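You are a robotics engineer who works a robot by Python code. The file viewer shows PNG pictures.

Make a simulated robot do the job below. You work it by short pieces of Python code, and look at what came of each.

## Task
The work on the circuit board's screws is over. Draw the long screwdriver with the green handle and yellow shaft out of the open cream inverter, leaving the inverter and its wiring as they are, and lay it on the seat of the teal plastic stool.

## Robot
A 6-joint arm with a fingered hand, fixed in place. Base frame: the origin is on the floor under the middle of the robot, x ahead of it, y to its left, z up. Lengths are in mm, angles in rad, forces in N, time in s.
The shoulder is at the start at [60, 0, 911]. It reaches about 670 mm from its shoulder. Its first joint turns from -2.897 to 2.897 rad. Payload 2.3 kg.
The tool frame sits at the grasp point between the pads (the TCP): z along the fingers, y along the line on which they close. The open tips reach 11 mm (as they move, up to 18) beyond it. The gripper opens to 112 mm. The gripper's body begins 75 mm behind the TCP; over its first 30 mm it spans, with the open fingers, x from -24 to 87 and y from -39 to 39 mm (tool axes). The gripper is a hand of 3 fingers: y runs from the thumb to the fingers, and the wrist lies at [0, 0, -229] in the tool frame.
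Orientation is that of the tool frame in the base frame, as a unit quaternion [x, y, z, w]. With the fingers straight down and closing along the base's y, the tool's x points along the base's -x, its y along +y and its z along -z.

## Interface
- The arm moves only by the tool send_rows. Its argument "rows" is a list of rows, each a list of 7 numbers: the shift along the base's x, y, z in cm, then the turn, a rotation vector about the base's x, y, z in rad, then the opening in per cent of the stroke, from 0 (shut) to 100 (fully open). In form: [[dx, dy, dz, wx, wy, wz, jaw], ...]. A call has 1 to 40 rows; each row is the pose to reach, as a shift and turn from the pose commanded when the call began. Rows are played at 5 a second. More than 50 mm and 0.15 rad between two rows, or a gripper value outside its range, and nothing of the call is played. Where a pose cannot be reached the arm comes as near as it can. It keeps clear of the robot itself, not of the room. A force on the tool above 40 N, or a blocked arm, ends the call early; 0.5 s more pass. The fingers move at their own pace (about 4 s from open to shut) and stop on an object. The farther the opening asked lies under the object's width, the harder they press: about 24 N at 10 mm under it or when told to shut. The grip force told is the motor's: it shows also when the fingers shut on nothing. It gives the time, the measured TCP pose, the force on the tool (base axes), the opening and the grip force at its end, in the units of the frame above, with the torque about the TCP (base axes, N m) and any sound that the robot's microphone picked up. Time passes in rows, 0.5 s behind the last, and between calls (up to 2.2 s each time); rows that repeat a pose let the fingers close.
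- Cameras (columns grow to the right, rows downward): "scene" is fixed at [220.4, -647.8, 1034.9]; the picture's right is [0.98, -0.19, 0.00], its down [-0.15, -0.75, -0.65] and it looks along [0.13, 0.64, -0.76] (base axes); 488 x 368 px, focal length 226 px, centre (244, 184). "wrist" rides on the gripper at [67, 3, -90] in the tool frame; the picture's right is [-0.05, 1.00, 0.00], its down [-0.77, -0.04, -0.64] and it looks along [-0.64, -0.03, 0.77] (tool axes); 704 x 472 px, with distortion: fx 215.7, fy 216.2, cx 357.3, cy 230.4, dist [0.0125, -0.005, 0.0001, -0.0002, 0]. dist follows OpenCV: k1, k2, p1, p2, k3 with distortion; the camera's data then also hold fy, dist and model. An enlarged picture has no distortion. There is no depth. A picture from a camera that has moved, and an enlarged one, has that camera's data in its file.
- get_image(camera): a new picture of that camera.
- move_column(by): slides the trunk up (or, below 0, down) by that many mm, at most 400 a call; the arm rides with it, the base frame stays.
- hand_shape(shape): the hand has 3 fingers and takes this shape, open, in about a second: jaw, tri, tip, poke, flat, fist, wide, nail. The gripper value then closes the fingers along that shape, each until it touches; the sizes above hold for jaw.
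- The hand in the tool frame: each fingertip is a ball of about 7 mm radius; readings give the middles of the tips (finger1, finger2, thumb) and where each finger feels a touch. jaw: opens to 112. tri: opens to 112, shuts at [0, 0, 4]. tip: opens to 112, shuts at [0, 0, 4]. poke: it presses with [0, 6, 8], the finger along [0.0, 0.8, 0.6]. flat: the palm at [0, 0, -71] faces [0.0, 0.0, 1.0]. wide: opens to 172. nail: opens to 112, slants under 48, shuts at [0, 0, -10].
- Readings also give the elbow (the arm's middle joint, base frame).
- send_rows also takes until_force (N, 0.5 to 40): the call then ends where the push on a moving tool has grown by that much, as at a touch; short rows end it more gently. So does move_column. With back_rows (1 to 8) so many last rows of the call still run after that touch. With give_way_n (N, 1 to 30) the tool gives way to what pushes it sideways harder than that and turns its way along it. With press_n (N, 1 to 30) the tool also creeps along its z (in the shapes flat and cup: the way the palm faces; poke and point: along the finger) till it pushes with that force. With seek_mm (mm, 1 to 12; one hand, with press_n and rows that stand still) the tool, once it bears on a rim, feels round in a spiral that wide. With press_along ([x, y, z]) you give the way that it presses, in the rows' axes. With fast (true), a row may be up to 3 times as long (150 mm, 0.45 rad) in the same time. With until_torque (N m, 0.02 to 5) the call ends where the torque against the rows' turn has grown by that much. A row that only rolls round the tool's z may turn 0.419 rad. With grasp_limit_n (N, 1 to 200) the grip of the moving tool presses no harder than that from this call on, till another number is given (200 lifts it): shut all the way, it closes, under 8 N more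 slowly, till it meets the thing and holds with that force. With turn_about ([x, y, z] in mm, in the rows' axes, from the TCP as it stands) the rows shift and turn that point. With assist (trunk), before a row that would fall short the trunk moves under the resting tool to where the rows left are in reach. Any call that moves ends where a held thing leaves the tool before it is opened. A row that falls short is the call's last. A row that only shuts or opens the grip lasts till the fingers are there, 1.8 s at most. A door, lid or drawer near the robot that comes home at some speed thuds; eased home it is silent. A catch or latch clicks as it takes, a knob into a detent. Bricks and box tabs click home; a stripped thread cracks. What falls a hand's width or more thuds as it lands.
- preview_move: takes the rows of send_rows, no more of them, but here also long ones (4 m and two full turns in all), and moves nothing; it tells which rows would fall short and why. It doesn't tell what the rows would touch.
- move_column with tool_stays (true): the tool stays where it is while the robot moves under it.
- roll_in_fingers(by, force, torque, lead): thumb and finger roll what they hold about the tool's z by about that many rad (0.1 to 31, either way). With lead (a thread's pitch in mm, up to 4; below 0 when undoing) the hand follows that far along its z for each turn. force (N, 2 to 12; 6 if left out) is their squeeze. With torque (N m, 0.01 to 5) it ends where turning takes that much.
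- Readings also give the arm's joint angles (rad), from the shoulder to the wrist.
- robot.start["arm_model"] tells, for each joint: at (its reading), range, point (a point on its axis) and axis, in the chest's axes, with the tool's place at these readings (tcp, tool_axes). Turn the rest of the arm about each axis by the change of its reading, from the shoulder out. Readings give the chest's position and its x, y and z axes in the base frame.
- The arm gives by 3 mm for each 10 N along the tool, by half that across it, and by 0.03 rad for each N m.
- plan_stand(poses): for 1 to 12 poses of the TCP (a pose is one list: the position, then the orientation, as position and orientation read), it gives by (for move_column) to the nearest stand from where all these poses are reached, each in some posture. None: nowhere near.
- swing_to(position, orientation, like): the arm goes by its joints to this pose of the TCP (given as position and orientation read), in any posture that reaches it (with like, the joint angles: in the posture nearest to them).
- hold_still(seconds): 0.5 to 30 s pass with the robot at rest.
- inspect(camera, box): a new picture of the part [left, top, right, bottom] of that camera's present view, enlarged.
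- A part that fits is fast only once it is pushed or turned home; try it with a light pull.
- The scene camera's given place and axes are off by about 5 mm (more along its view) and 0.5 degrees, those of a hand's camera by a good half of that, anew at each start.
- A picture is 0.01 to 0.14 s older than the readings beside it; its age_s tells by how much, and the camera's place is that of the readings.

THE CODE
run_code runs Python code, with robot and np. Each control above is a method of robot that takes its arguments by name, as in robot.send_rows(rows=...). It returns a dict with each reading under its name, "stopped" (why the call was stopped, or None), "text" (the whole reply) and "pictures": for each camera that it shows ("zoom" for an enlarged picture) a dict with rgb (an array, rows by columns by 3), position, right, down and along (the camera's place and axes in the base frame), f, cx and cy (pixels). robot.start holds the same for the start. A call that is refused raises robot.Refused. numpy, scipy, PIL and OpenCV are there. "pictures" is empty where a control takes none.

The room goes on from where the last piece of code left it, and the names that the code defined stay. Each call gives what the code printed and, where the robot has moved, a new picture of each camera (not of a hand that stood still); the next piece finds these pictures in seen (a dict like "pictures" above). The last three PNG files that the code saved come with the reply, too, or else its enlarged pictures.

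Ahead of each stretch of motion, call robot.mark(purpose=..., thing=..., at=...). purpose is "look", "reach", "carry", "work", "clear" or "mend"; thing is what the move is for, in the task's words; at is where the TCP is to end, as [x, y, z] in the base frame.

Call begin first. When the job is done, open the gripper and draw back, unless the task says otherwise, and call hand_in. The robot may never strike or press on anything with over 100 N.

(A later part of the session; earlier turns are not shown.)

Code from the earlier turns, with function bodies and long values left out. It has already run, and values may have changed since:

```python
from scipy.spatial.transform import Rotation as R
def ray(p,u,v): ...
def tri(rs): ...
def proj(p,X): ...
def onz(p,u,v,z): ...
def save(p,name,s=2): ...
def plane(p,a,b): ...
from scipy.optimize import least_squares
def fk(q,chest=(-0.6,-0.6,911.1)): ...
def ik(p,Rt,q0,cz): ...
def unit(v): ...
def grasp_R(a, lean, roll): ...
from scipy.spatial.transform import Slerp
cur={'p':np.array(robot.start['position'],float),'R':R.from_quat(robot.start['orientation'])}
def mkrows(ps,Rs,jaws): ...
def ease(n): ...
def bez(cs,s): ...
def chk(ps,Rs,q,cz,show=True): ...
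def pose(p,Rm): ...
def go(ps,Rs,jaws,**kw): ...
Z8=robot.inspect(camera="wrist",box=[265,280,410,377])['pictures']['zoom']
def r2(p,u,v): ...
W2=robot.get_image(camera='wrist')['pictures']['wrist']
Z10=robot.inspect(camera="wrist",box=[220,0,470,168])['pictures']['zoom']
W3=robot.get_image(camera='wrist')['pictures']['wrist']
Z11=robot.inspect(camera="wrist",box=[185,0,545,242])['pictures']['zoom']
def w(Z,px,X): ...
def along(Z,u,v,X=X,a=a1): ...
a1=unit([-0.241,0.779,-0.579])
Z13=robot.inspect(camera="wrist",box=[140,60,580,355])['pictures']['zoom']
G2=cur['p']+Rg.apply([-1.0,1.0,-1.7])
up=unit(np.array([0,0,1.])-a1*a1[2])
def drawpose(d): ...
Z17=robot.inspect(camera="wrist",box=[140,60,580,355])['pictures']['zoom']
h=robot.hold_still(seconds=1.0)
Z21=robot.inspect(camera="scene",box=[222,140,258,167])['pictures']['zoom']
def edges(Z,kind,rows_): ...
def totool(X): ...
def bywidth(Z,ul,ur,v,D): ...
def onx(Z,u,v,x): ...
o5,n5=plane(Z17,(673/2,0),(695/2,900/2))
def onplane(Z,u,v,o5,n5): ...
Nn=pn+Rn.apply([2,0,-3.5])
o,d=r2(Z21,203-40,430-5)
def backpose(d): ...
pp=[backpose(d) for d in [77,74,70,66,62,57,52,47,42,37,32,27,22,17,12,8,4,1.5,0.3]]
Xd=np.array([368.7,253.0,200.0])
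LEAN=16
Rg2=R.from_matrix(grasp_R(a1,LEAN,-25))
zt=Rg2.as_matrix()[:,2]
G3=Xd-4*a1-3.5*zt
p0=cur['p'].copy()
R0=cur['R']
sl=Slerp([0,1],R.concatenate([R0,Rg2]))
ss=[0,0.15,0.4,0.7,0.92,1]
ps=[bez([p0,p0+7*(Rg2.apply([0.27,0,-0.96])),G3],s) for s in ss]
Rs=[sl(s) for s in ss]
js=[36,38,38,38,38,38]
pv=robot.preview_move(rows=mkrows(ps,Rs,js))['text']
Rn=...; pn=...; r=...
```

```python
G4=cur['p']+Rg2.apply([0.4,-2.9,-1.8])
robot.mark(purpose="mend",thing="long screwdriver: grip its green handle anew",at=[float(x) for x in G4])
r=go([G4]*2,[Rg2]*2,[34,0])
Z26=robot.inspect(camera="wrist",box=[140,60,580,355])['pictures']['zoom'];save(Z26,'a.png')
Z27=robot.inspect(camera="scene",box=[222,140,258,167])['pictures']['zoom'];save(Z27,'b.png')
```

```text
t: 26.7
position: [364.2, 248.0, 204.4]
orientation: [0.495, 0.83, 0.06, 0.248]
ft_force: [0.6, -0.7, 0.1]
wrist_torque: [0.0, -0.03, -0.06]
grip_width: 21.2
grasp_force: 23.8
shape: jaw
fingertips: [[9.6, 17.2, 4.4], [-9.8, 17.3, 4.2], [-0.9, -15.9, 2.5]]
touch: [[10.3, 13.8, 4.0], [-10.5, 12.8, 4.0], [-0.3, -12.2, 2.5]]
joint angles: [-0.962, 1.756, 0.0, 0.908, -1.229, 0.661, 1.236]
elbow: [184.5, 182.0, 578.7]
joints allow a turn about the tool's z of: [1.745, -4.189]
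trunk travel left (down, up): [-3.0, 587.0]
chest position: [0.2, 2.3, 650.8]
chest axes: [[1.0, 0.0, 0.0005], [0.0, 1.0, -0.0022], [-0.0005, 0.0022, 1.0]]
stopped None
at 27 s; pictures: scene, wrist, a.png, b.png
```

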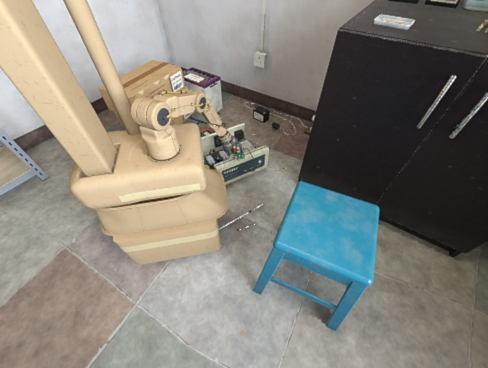

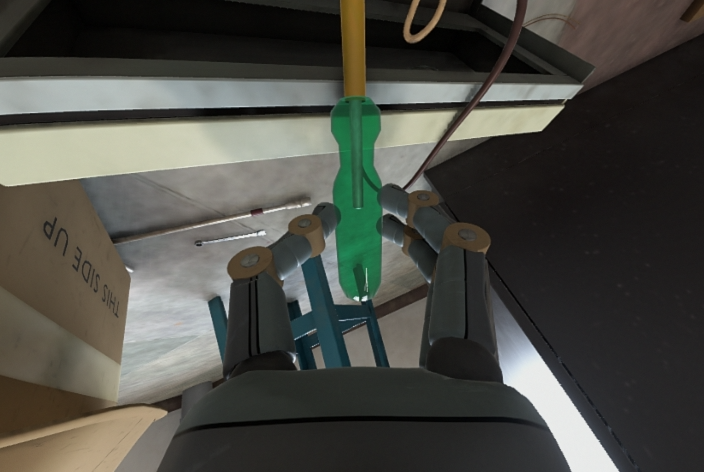

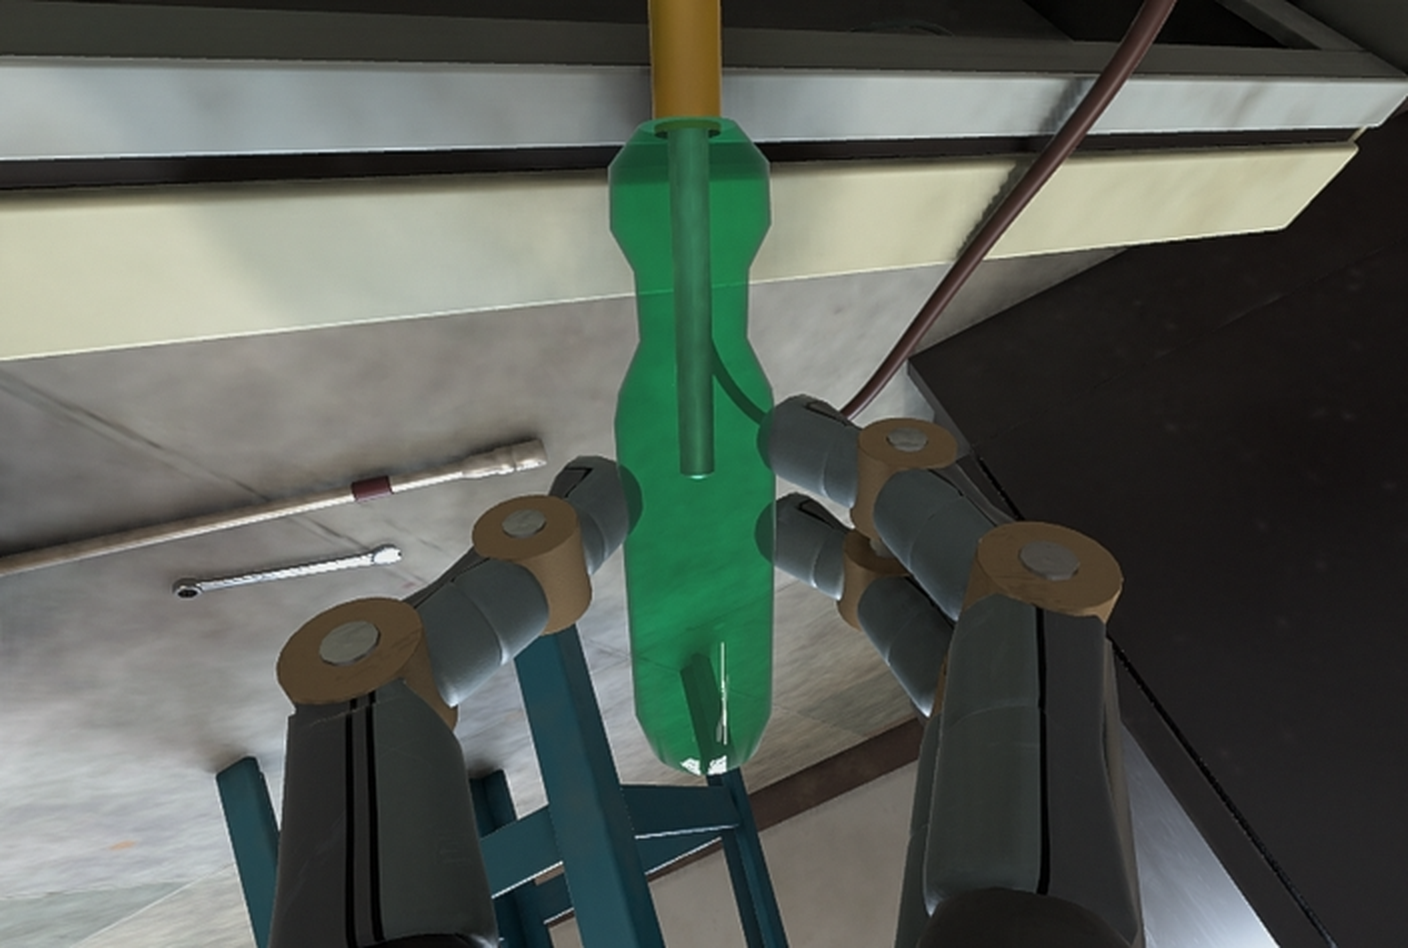

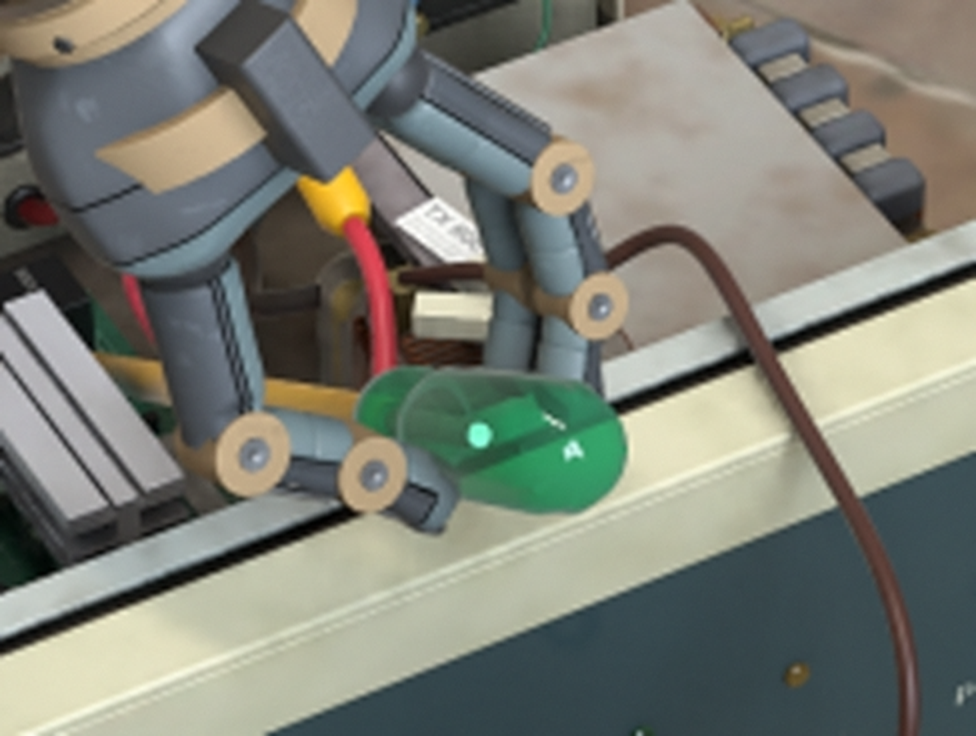

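```python
def drawpose(d):
    return G4-a1*d+up*(0.11*d), R.from_matrix(grasp_R(a1,LEAN,-25+12*np.clip((d-40)/200,0,1)))
robot.mark(purpose="work",thing="draw the long screwdriver out of the inverter",at=[float(x) for x in drawpose(265)[0]])
pp=[drawpose(d) for d in np.arange(5,76,5.)]
r=go([p for p,_ in pp],[x for _,x in pp],[0]*len(pp),until_force=8)
Z28=robot.inspect(camera="wrist",box=[140,60,580,355])['pictures']['zoom'];save(Z28,'a.png')
Z29=robot.inspect(camera="scene",box=[222,140,258,167])['pictures']['zoom'];save(Z29,'b.png')
for Z in (Z26,Z28):
    e=edges(Z,'y',[5,25,50]);print((e[:,2]-e[:,1]).round(1))
```

```text
t: 30.2
position: [381.3, 193.1, 254.9]
orientation: [0.504, 0.828, 0.048, 0.24]
ft_force: [-0.6, 0.1, -0.9]
wrist_torque: [-0.01, -0.02, 0.01]
grip_width: 21.2
grasp_force: 23.5
shape: jaw
fingertips: [[9.9, 16.6, 4.2], [-9.8, 17.3, 4.2], [-0.9, -15.9, 2.5]]
touch: [[9.9, 12.6, 3.9], [-10.0, 12.6, 3.4], [0.5, -12.0, 2.6]]
joint angles: [-0.81, 1.435, 0.0, 1.426, -1.566, 0.527, 1.566]
elbow: [222.9, 170.9, 651.8]
joints allow a turn about the tool's z of: [1.396, -4.538]
trunk travel left (down, up): [-3.0, 587.0]
chest position: [0.3, 2.2, 650.8]
chest axes: [[1.0, 0.0, 0.0003], [0.0, 1.0, -0.0021], [-0.0003, 0.0021, 1.0]]
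stopped None
[33.9 33.2 31.8]
[32.  31.6 31.2]
at 30 s; pictures: scene, wrist, a.png, b.png
```

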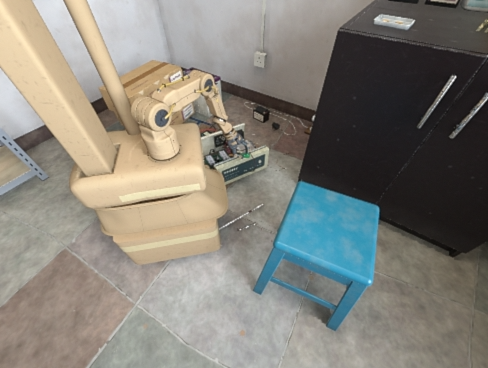

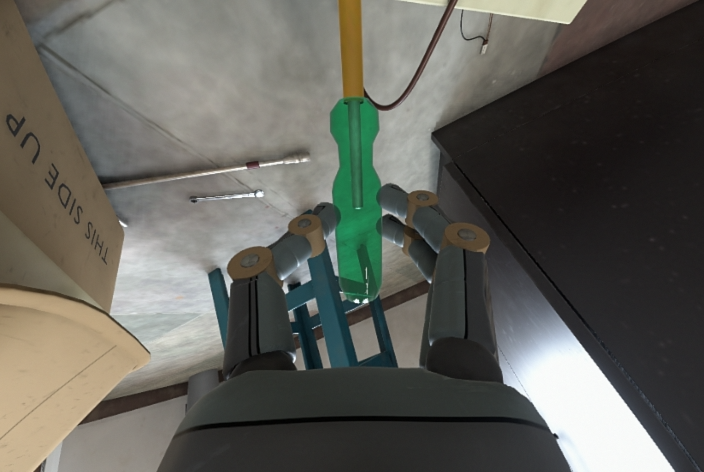

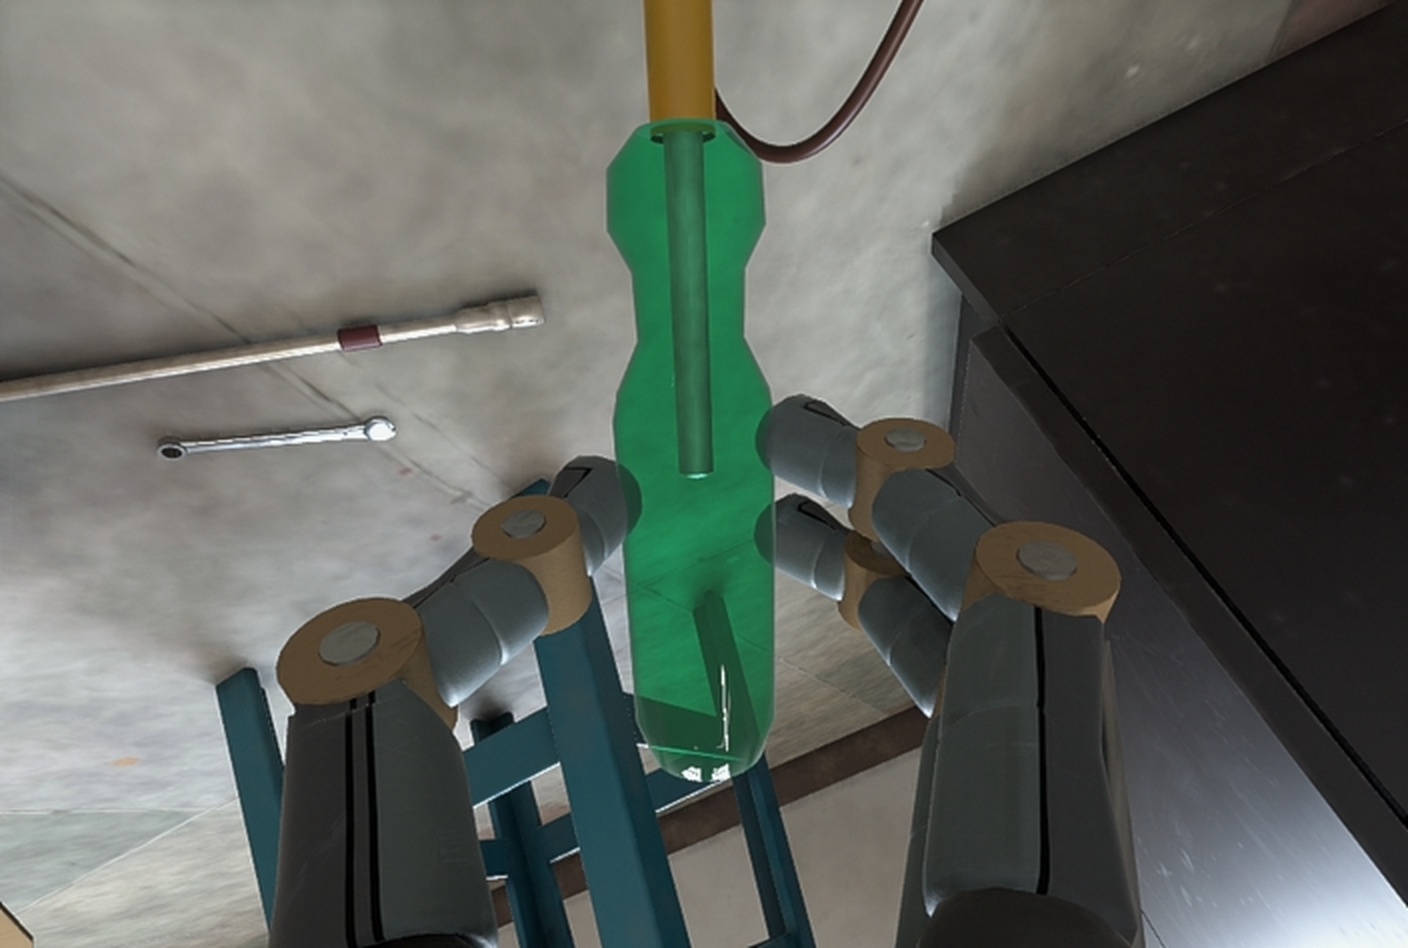

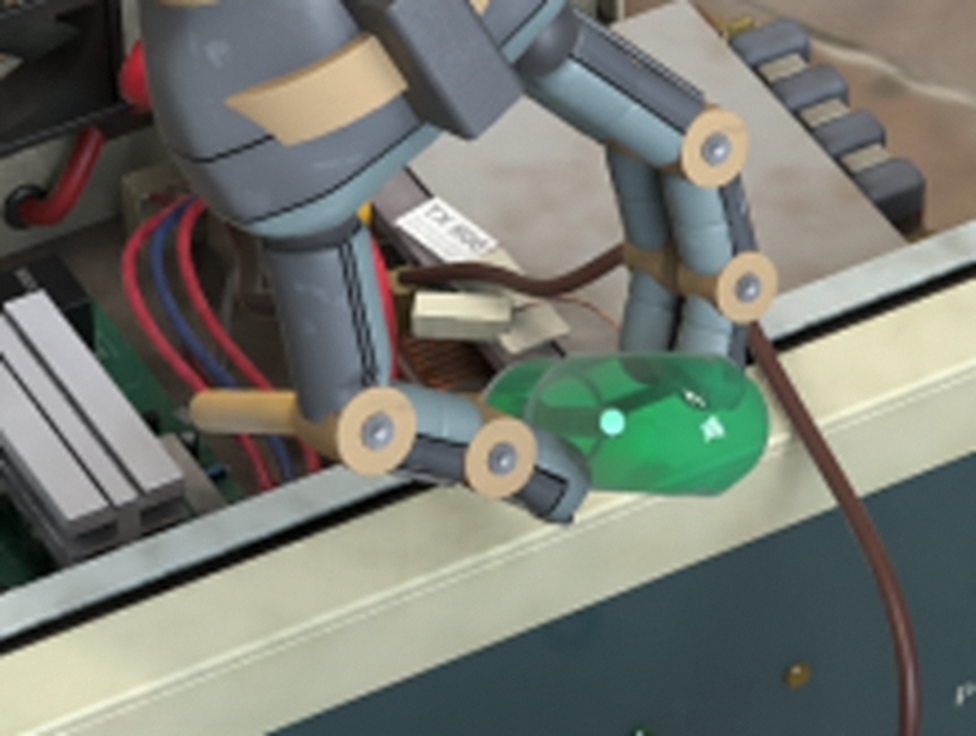

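```python
def drawpose(d):
    lift=np.interp(d,[0,75,135,300],[0,8.25,27,60])
    return G4-a1*d+up*lift, R.from_matrix(grasp_R(a1,LEAN,-25+12*np.clip((d-40)/200,0,1)))
pp=[drawpose(d) for d in (83,95,108,121,130,135)]
r=go([p for p,_ in pp],[x for _,x in pp],[0]*len(pp))
Z30=robot.inspect(camera="wrist",box=[140,60,580,355])['pictures']['zoom'];save(Z30,'a.png')
Z31=robot.inspect(camera="scene",box=[226,136,266,166])['pictures']['zoom'];save(Z31,'b.png')
h=robot.hold_still(seconds=1.0);print(h['text'])
Z32=robot.inspect(camera="scene",box=[226,136,266,166])['pictures']['zoom'];save(Z32,'c.png')
Z33=robot.inspect(camera="wrist",box=[140,60,580,355])['pictures']['zoom']
for Z in (Z26,Z28,Z30,Z33):
    e=edges(Z,'y',[5,25,50]);print((e[:,2]-e[:,1]).round(1))
```

```text
t: 31.8
position: [394.0, 156.9, 303.7]
orientation: [0.518, 0.826, 0.022, 0.224]
ft_force: [-0.4, -0.5, -1.2]
wrist_torque: [-0.08, -0.01, 0.05]
grip_width: 21.5
grasp_force: 24.0
shape: jaw
fingertips: [[9.9, 16.6, 4.2], [-9.8, 17.3, 4.2], [-0.9, -15.9, 2.5]]
touch: [[9.4, 12.6, 3.9], [-10.6, 12.0, 3.3], [-0.6, -11.9, 3.3]]
joint angles: [-0.689, 1.206, 0.0, 1.632, -1.457, 0.49, 1.386]
elbow: [232.7, 145.7, 707.0]
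joints allow a turn about the tool's z of: [1.571, -4.363]
trunk travel left (down, up): [-3.0, 587.0]
chest position: [0.3, 2.2, 650.8]
chest axes: [[1.0, 0.0, 0.0003], [0.0, 1.0, -0.0019], [-0.0003, 0.0019, 1.0]]
stopped None
t: 32.8
position: [393.9, 157.3, 304.1]
orientation: [0.518, 0.826, 0.022, 0.224]
ft_force: [-0.3, -0.9, -1.0]
mean force: [0.0, -0.12, -1.25]
wrist_torque: [-0.08, 0.0, -0.01]
grip_width: 21.2
grasp_force: 23.7
shape: jaw
fingertips: [[9.9, 16.6, 4.2], [-9.8, 17.3, 4.2], [-0.9, -15.9, 2.5]]
touch: [[10.2, 12.9, 4.1], [-9.3, 12.6, 4.1], [-0.2, -11.6, 2.1]]
joint angles: [-0.691, 1.206, 0.0, 1.632, -1.454, 0.492, 1.382]
elbow: [232.7, 145.7, 707.0]
trunk travel left (down, up): [-3.0, 587.0]
chest position: [0.3, 2.2, 650.8]
chest axes: [[1.0, 0.0, 0.0003], [0.0, 1.0, -0.0019], [-0.0003, 0.0019, 1.0]]
[33.9 33.2 31.8]
[32.  31.6 31.2]
[31.8 31.1 30.8]
[31.7 31.1 30.8]
at 33 s; pictures: scene, wrist, a.png, b.png, c.png
```

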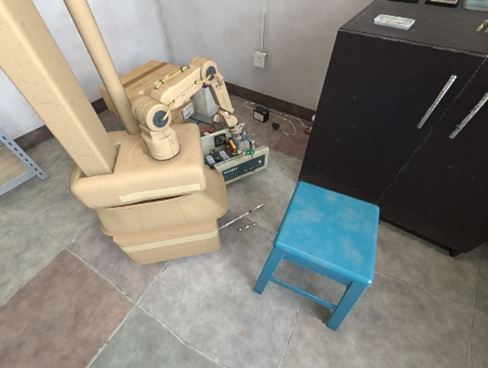

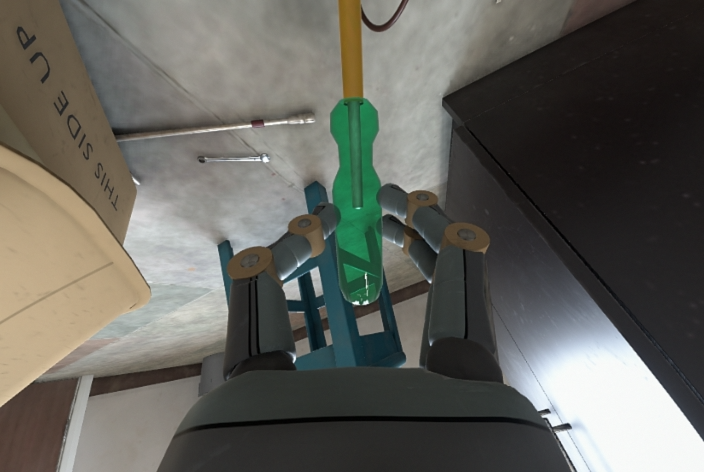

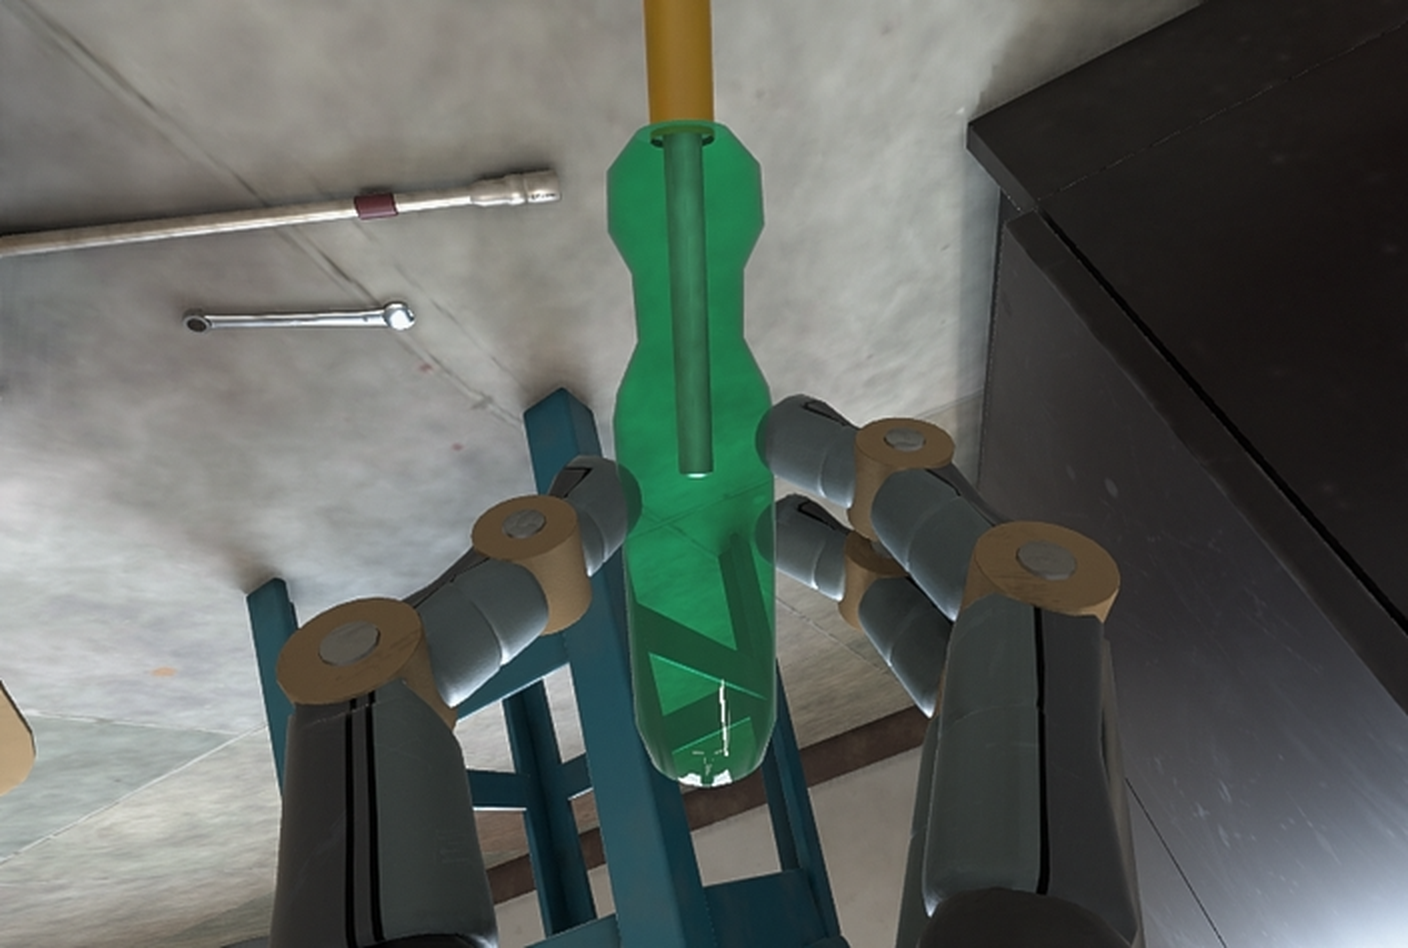

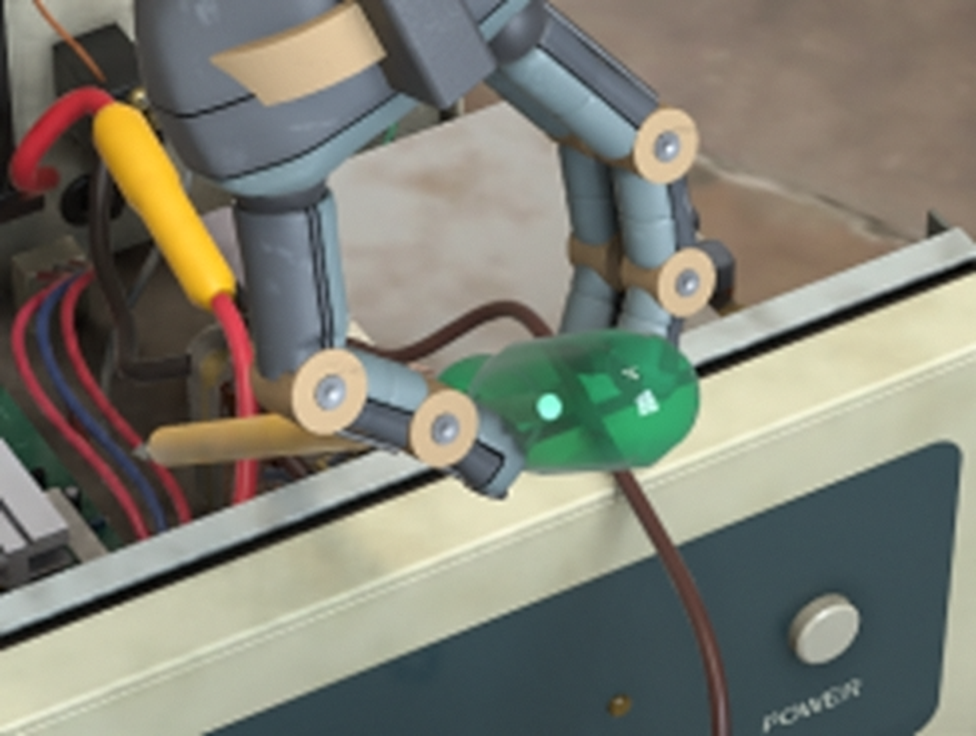

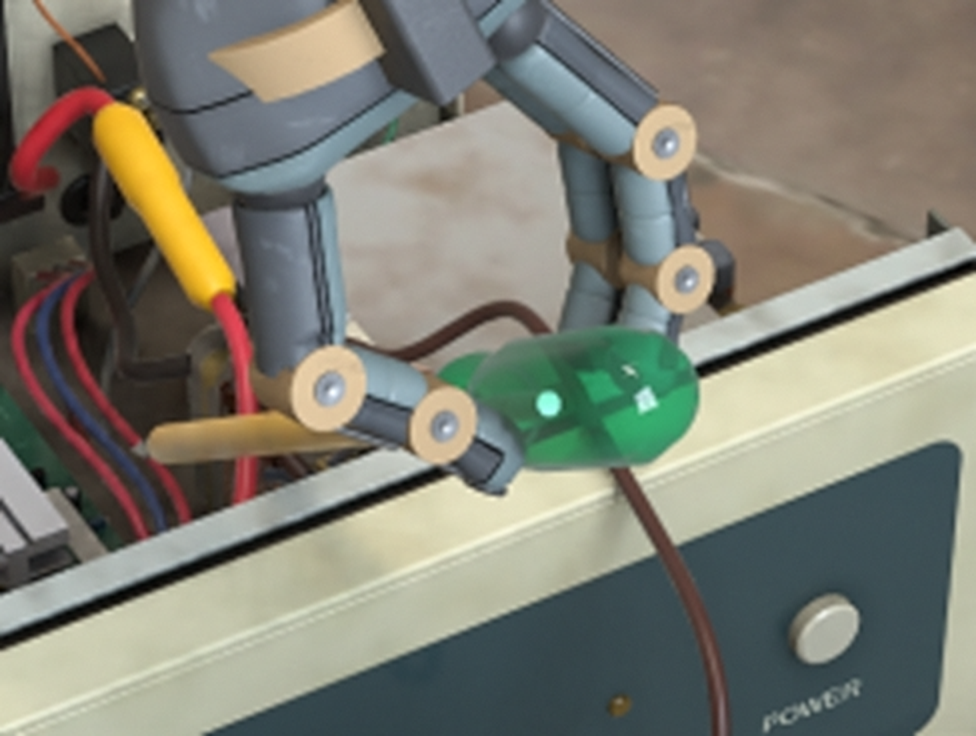

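```python
from scipy.interpolate import PchipInterpolator,CubicSpline
Rn=R.from_quat(h['orientation']);pn=np.array(h['position'])
th=pn+Rn.apply(h['fingertips'][2]);offs=np.array([487,456])-proj(Z32,th)*2;print('offs',offs)
C0=pn+Rn.apply([0,0.5,3.5]);o,d=r2(Z32,133-offs[0],451-offs[1])
for L in (290,305,320):
    b=(o-C0)@d;c=(o-C0)@(o-C0)-L*L;T=o+d*(-b+np.sqrt(b*b-c));at=Rn.inv().apply(unit(T-C0));print(L,T.round(),at.round(3),np.degrees(np.arctan2(at[2],at[0])).round(1))
LE=21.0
def axis(hd,pt): hd,pt=np.radians([hd,pt]);return np.array([np.cos(hd)*np.cos(pt),np.sin(hd)*np.cos(pt),np.sin(pt)])
def ori(hd,pt,roll): return R.from_matrix(grasp_R(axis(hd,pt),LE,roll))
s0=least_squares(lambda x:(ori(*x)*cur['R'].inv()).as_rotvec(),[107,-40,-19]).x;print(s0)
WP=np.array([np.r_[cur['p'],s0],[415,70,395,103,-36,-14],[428,-105,495,73,-21,-11],[425,-275,512,31,-10,-14],[434,-353,468,9,-4,-16]])
sp=CubicSpline([0,0.2,0.5,0.8,1],WP,bc_type='natural')
n=30;t=np.arange(1,n+1)/n;ss=0.25*t+0.75*(3*t*t-2*t**3)
V=sp(ss);ps=[v[:3] for v in V];Rs=[ori(*v[3:]) for v in V]
q=h['joint angles']
for v,p_,r_ in zip(V,ps,Rs):
    q,e=ik(p_,r_.as_matrix(),q,651);tip=p_+305*axis(v[3],v[4]);print(p_.round(),q.round(2),round(e,1),'tip',tip.round(),'cab',round((835-tip[0]-1.013*tip[1])/1.423))
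print(robot.preview_move(rows=mkrows(ps,Rs,[0]*n))['text'])
```

```text
offs [31.47747194 -3.75065235]
290 [337. 369. 112.] [ 0.931 -0.008  0.365] 21.4
305 [338. 380. 101.] [0.928 0.005 0.372] 21.8
320 [340. 392.  91.] [0.926 0.016 0.378] 22.2
[105.03305581 -40.07721799 -20.62138202]
[394. 155. 311.] [-0.68  1.19  0.    1.64 -1.43  0.49  1.35] 0.0 tip [333. 381. 115.] cab 82
[396. 148. 318.] [-0.66  1.15  0.    1.67 -1.41  0.48  1.32] 0.0 tip [334. 375. 123.] cab 85
[398. 140. 327.] [-0.63  1.11  0.    1.7  -1.38  0.47  1.27] 0.0 tip [336. 367. 133.] cab 89
[401. 130. 338.] [-0.59  1.06  0.    1.73 -1.33  0.46  1.2 ] 0.0 tip [338. 358. 146.] cab 94
[404. 118. 350.] [-0.55  1.01  0.    1.77 -1.26  0.45  1.1 ] 0.0 tip [341. 348. 160.] cab 99
[408. 104. 364.] [-0.5   0.95  0.    1.79 -1.17  0.44  0.97] 0.0 tip [346. 336. 176.] cab 104
[411.  89. 379.] [-0.44  0.89  0.    1.82 -1.05  0.44  0.82] 0.0 tip [351. 324. 194.] cab 109
[415.  71. 394.] [-0.37  0.83  0.    1.83 -0.91  0.46  0.64] 0.0 tip [359. 311. 215.] cab 113
[418.  51. 410.] [-0.3   0.77  0.    1.83 -0.76  0.48  0.45] 0.0 tip [370. 297. 237.] cab 115
[421.  29. 426.] [-0.21  0.72  0.    1.83 -0.62  0.53  0.26] 0.0 tip [384. 283. 261.] cab 115
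[424.   5. 442.] [-0.12  0.67  0.    1.81 -0.5   0.58  0.1 ] 0.0 tip [403. 266. 287.] cab 114
[426. -21. 457.] [-0.02  0.64  0.    1.77 -0.4   0.65 -0.05] 0.0 tip [425. 247. 313.] cab 112
[427. -49. 471.] [ 0.08  0.61  0.    1.73 -0.32  0.73 -0.15] 0.0 tip [451. 225. 339.] cab 109
[428. -77. 484.] [ 0.18  0.6   0.    1.67 -0.27  0.8  -0.23] 0.0 tip [480. 199. 363.] cab 108
[ 428. -105.  495.] [ 0.28  0.6   0.    1.61 -0.23  0.87 -0.28] 0.0 tip [511. 167. 386.] cab 108
[ 428. -133.  504.] [ 0.37  0.61  0.    1.54 -0.2   0.93 -0.3 ] 0.0 tip [542. 131. 405.] cab 112
[ 427. -161.  511.] [ 0.45  0.63  0.    1.48 -0.18  0.98 -0.3 ] 0.0 tip [573.  91. 422.] cab 119
[ 426. -188.  516.] [ 0.52  0.66  0.    1.41 -0.16  1.01 -0.28] 0.0 tip [601.  49. 435.] cab 130
[ 425. -213.  518.] [ 0.58  0.69  0.    1.35 -0.15  1.03 -0.24] 0.0 tip [626.   4. 445.] cab 143
[ 425. -236.  518.] [ 0.63  0.73  0.    1.28 -0.14  1.04 -0.19] 0.0 tip [649. -40. 452.] cab 159
[ 425. -257.  516.] [ 0.67  0.77  0.    1.22 -0.14  1.04 -0.14] 0.0 tip [668. -82. 457.] cab 176
[ 425. -276.  512.] [ 0.7   0.81  0.    1.17 -0.13  1.03 -0.09] 0.0 tip [ 683. -122.  459.] cab 194
[ 426. -292.  506.] [ 0.73  0.86  0.    1.11 -0.13  1.02 -0.03] 0.0 tip [ 696. -158.  459.] cab 210
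[ 427. -306.  500.] [ 0.75  0.9   0.    1.06 -0.12  1.    0.02] 0.0 tip [ 706. -190.  458.] cab 226
[ 429. -318.  493.] [ 0.76  0.95  0.    1.01 -0.12  0.99  0.07] 0.0 tip [ 715. -218.  456.] cab 240
[ 430. -328.  486.] [ 0.77  0.99  0.    0.97 -0.12  0.98  0.12] 0.0 tip [ 721. -243.  454.] cab 253
[ 431. -337.  480.] [ 0.78  1.03  0.    0.93 -0.12  0.96  0.16] 0.0 tip [ 726. -264.  452.] cab 265
[ 432. -344.  475.] [ 0.79  1.06  0.    0.89 -0.12  0.96  0.19] 0.0 tip [ 730. -282.  450.] cab 275
[ 433. -349.  471.] [ 0.79  1.09  0.    0.85 -0.12  0.95  0.22] 0.0 tip [ 733. -296.  448.] cab 282
[ 434. -353.  468.] [ 0.8   1.11  0.    0.83 -0.13  0.95  0.24] 0.0 tip [ 735. -305.  447.] cab 288
every row is in reach
fingertips at the last pose, as now bent (base frame): [[448.0, -369.0, 471.0], [429.0, -374.0, 465.0], [432.0, -340.0, 460.0]]
at 33 s; pictures: scene, wrist
```

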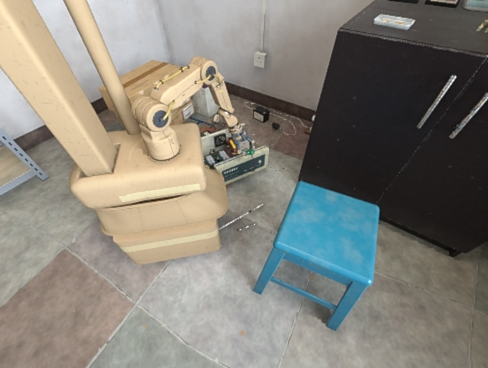

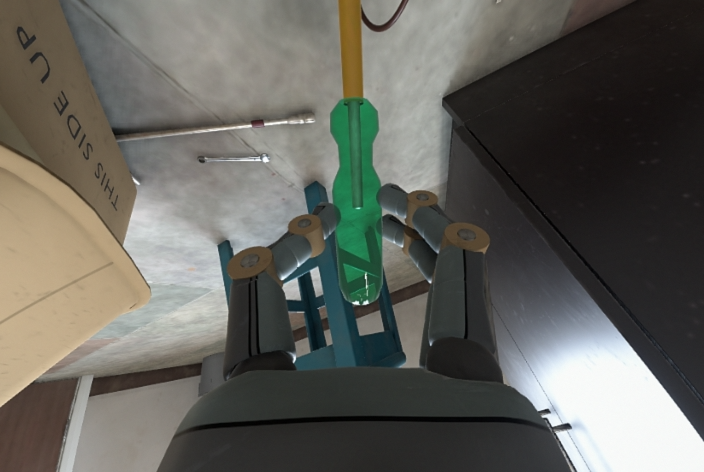

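```python
LE=22.0
s0=least_squares(lambda x:(ori(*x)*cur['R'].inv()).as_rotvec(),[107,-40,-19]).x
WP=np.array([np.r_[cur['p'],s0],[413,70,397,104,-37,-14],[420,-105,498,77,-23,-11],[420,-275,520,33,-11,-14],[434,-353,478,9,-3.5,-15]])
sp=CubicSpline([0,0.2,0.5,0.8,1],WP,bc_type='natural')
n=32;t=np.arange(1,n+1)/n;ss=0.2*t+0.8*(3*t*t-2*t**3)
V=sp(ss);ps=[v[:3] for v in V];Rs=[ori(*v[3:]) for v in V]
pv=robot.preview_move(rows=mkrows(ps,Rs,[0]*n))['text'];print(pv)
if pv.startswith('every'):
    robot.mark(purpose="carry",thing="long screwdriver to the seat of the teal stool",at=[436,-356,433])
    r=go(ps,Rs,[0]*n)
    W4=robot.get_image(camera='wrist')['pictures']['wrist'];save(W4,'a.png')
    Z34=robot.inspect(camera="wrist",box=[140,60,580,355])['pictures']['zoom']
    Z35=robot.inspect(camera="scene",box=[250,170,400,290])['pictures']['zoom'];save(Z35,'b.png',3)
    e=edges(Z34,'y',[5,25,50]);print((e[:,2]-e[:,1]).round(1))
```

```text
every row is in reach
fingertips at the last pose, as now bent (base frame): [[448.0, -369.0, 481.0], [429.0, -374.0, 475.0], [433.0, -339.0, 470.0]]
t: 39.7
position: [434.2, -353.6, 477.8]
orientation: [0.973, 0.108, 0.169, 0.114]
ft_force: [0.5, 0.7, -1.0]
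wrist_torque: [-0.05, 0.06, 0.01]
grip_width: 20.7
grasp_force: 24.1
shape: jaw
fingertips: [[9.9, 16.6, 4.2], [-9.8, 17.3, 4.2], [-0.9, -15.9, 2.5]]
touch: [[10.0, 13.0, 4.7], [-9.9, 13.8, 4.1], [0.1, -12.2, 2.8]]
joint angles: [0.817, 1.112, 0.0, 0.775, -0.101, 1.019, 0.176]
elbow: [211.1, -157.7, 726.1]
joints allow a turn about the tool's z of: [2.793, -3.142]
trunk travel left (down, up): [-3.0, 587.0]
chest position: [-0.0, -0.2, 650.3]
chest axes: [[1.0, 0.0, 0.0002], [0.0, 1.0, 0.0], [-0.0002, 0.0, 1.0]]
stopped None
[18.7 18.  17.4]
at 40 s; pictures: scene, wrist, a.png, b.png
```

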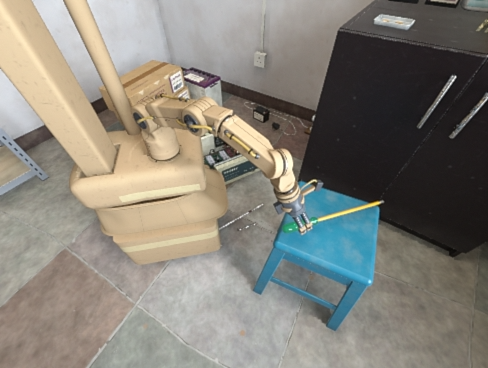

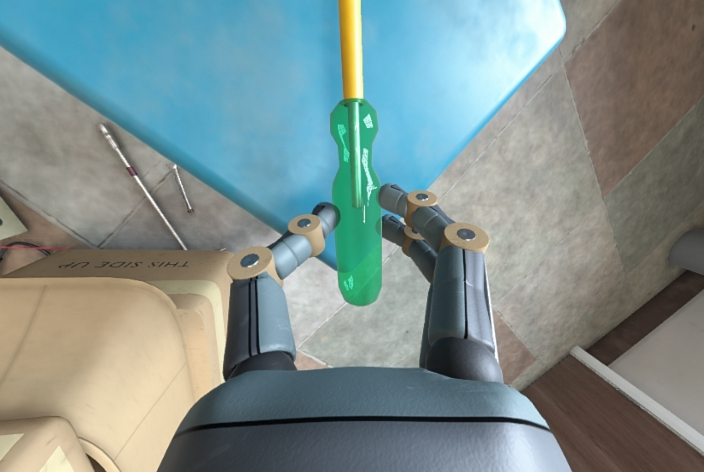

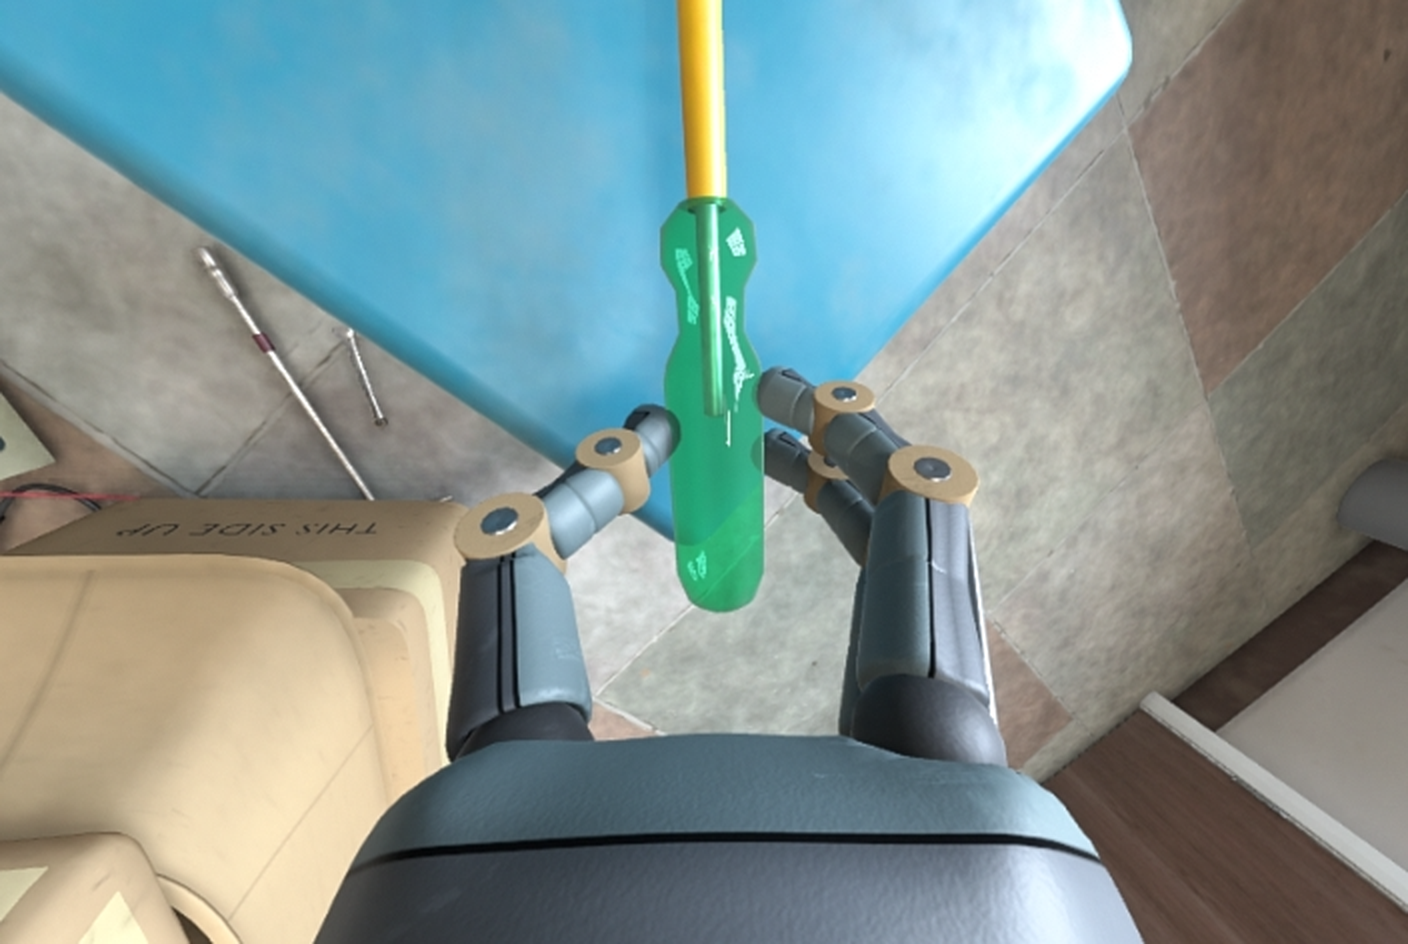

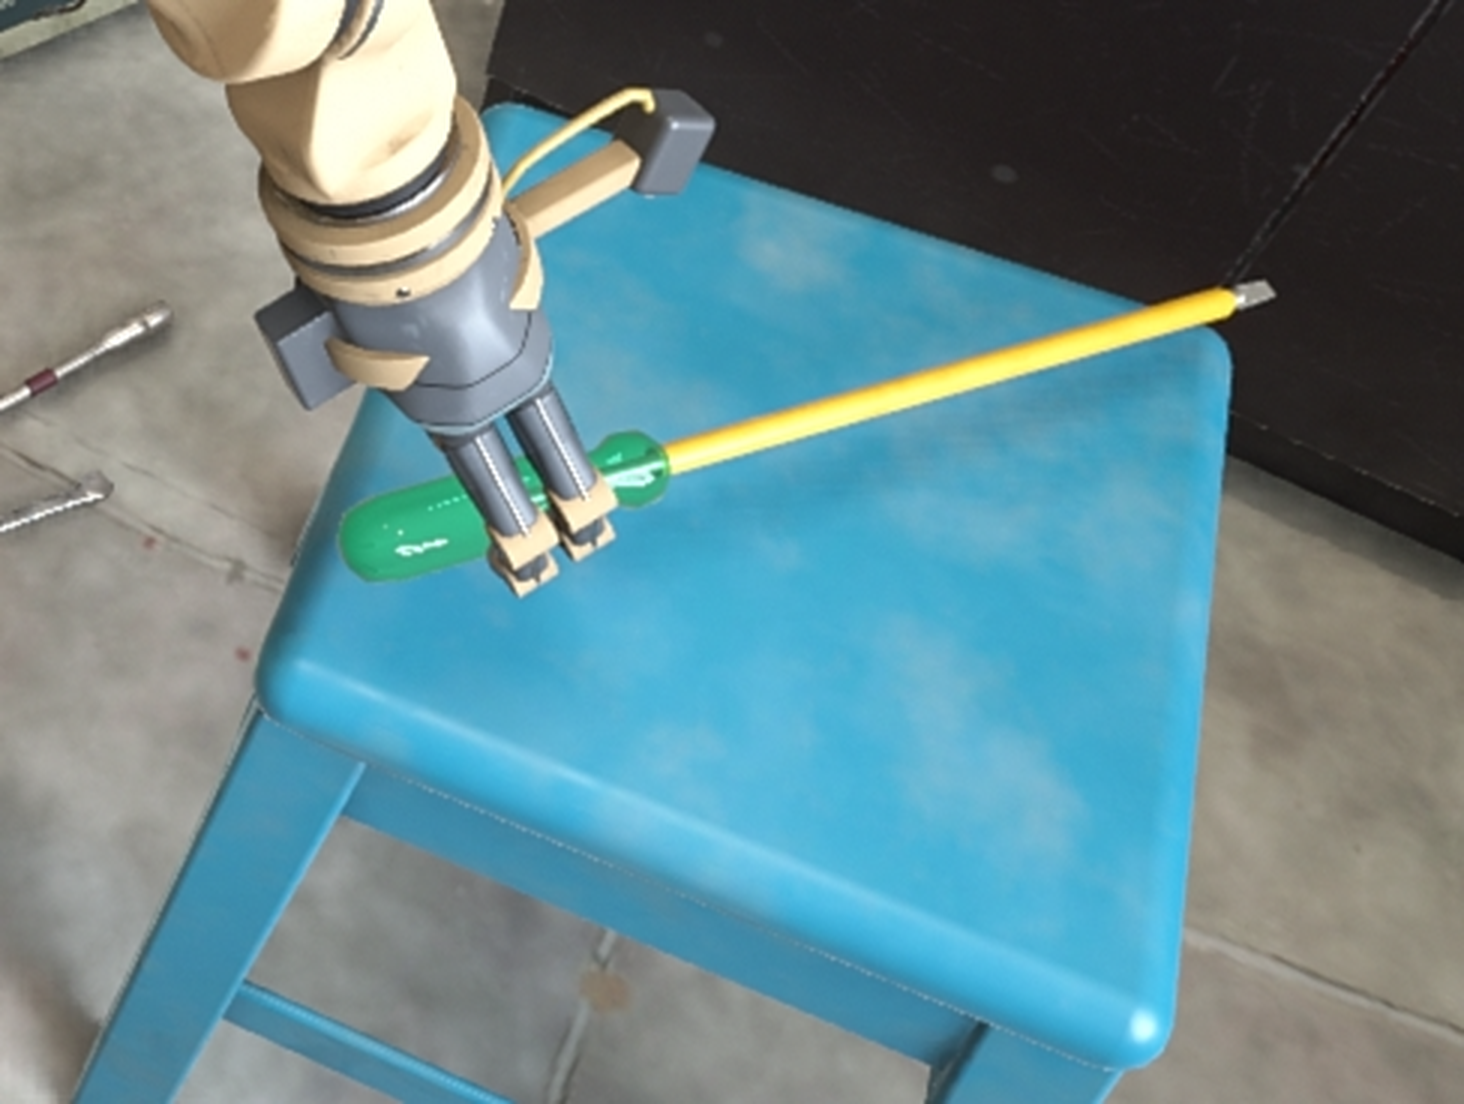

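```python
Rn=R.from_quat(r['orientation']);pn=np.array(r['position'])
def r3(p,u,v): return ray(p,u/3,v/3)
C0=pn+Rn.apply([0,0.5,3.5]);ax_=Rn.apply([np.cos(np.radians(22.5)),0,np.sin(np.radians(22.5))])
print(C0,ax_)
print('junc pred',proj(Z35,C0+53*ax_)*3,'obs 668,459','end pred',proj(Z35,C0-57*ax_)*3,'obs 340,545')
o6,n6=plane(W4,(699/2,3),(720/2,590/2))
offs=np.array([668,459])-proj(Z35,C0+53*ax_)*3
o,d=r3(Z35,1275-offs[0],287-offs[1]);T=o+d*((o6-o)@n6)/(d@n6);print('tip',T,np.linalg.norm(T-C0),unit(T-C0),(C0-o6)@n6)
for nm,(u,v) in {'A':(297,662),'B':(503,108),'C':(1212,338),'D':(1143,1005)}.items():
    print(nm,[onz(Z35,(u-offs[0])/3,(v-offs[1])/3,z).round() for z in (415,420)])
print('A sil',onz(W4,690/2,547/2,408).round(),'D sil',onz(W4,1132/2,55/2,408).round())
print('D',tri([ray(W4,1105/2,50/2),r2(Z8,635,818)]),tri([ray(W4,1105/2,50/2),r3(Z35,1143-offs[0],1005-offs[1])]))
```

```text
[ 435.52312716 -354.7240612   474.720094  ] [ 0.9848343   0.15885023 -0.06977109]
junc pred [632.9617063  448.98385773] obs 668,459 end pred [322.0617955  545.06685962] obs 340,545
tip [ 732.24822392 -310.87056192  450.24884615] 300.9447697217634 [ 0.98597858  0.14571943 -0.08131475] 0.32280546549958333
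A [array([ 367., -365.,  415.]), array([ 366., -367.,  420.])]
B [array([ 514., -151.,  415.]), array([ 511., -155.,  420.])]
C [array([ 728., -307.,  415.]), array([ 723., -310.,  420.])]
D [array([ 577., -516.,  415.]), array([ 574., -517.,  420.])]
A sil [ 360. -370.  408.] D sil [ 585. -528.  408.]
D (array([ 574.94789347, -499.6557893 ,  421.49397741]), [0.9362902847078016, 0.936290284707871]) (array([ 582.22415603, -513.9696233 ,  407.72626894]), [0.8162945019050224, 0.81629450190527])
at 40 s; pictures: none, as the robot has not moved
```

```python
Rp=ori(9.7,-1.5,-12);p0=cur['p'].copy();sl=Slerp([0,1],R.concatenate([cur['R'],Rp]))
Tp=np.array([424.,-358.3,441.])
ss=np.array([0.08,0.2,0.33,0.46,0.59,0.72,0.83,0.93,1.0])
ps=[bez([p0,Tp+[0,0,18],Tp],s) for s in ss];Rs=[sl(s) for s in ss]
for z in np.arange(439.5,424,-1.0): ps.append(np.r_[Tp[:2],z]);Rs.append(Rp)
pv=robot.preview_move(rows=mkrows(ps,Rs,[0]*len(ps)))['text'];print(pv)
if pv.startswith('every'):
    robot.mark(purpose="carry",thing="long screwdriver onto the seat of the teal stool",at=[424,-358,433])
    r=go(ps,Rs,[0]*len(ps),until_force=2.5)
    W5=robot.get_image(camera='wrist')['pictures']['wrist'];save(W5,'a.png')
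    Z36=robot.inspect(camera="scene",box=[250,170,400,290])['pictures']['zoom'];save(Z36,'b.png',3)
```

```text
every row is in reach
fingertips at the last pose, as now bent (base frame): [[438.0, -374.0, 427.0], [420.0, -379.0, 420.0], [423.0, -344.0, 417.0]]
t: 43.1
position: [423.0, -360.4, 437.5]
orientation: [0.973, 0.105, 0.187, 0.087]
ft_force: [0.4, 0.8, 0.7]
wrist_torque: [0.0, 0.08, -0.02]
grip_width: 20.8
grasp_force: 23.9
shape: jaw
fingertips: [[9.9, 16.6, 4.2], [-9.8, 17.3, 4.2], [-0.9, -15.9, 2.5]]
touch: [[9.9, 13.6, 4.2], [-10.0, 12.4, 4.1], [0.4, -12.2, 3.2]]
joint angles: [0.876, 1.216, 0.0, 0.754, 0.03, 0.972, 0.063]
elbow: [203.6, -173.7, 697.9]
joints allow a turn about the tool's z of: [2.793, -2.967]
trunk travel left (down, up): [-5.0, 585.0]
chest position: [-0.1, -0.1, 650.3]
chest axes: [[1.0, 0.0, 0.0004], [0.0, 1.0, -0.0001], [-0.0004, 0.0001, 1.0]]
stopped in row 14: the force on the tool changed by as much as was asked; the commanded pose now lies on the row's line, as far along as the tool got
stopped stopped in row 14: the force on the tool changed by as much as was asked; the commanded pose now lies on the row's line, as far along as the tool got
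at 43 s; pictures: scene, wrist, a.png, b.png
```

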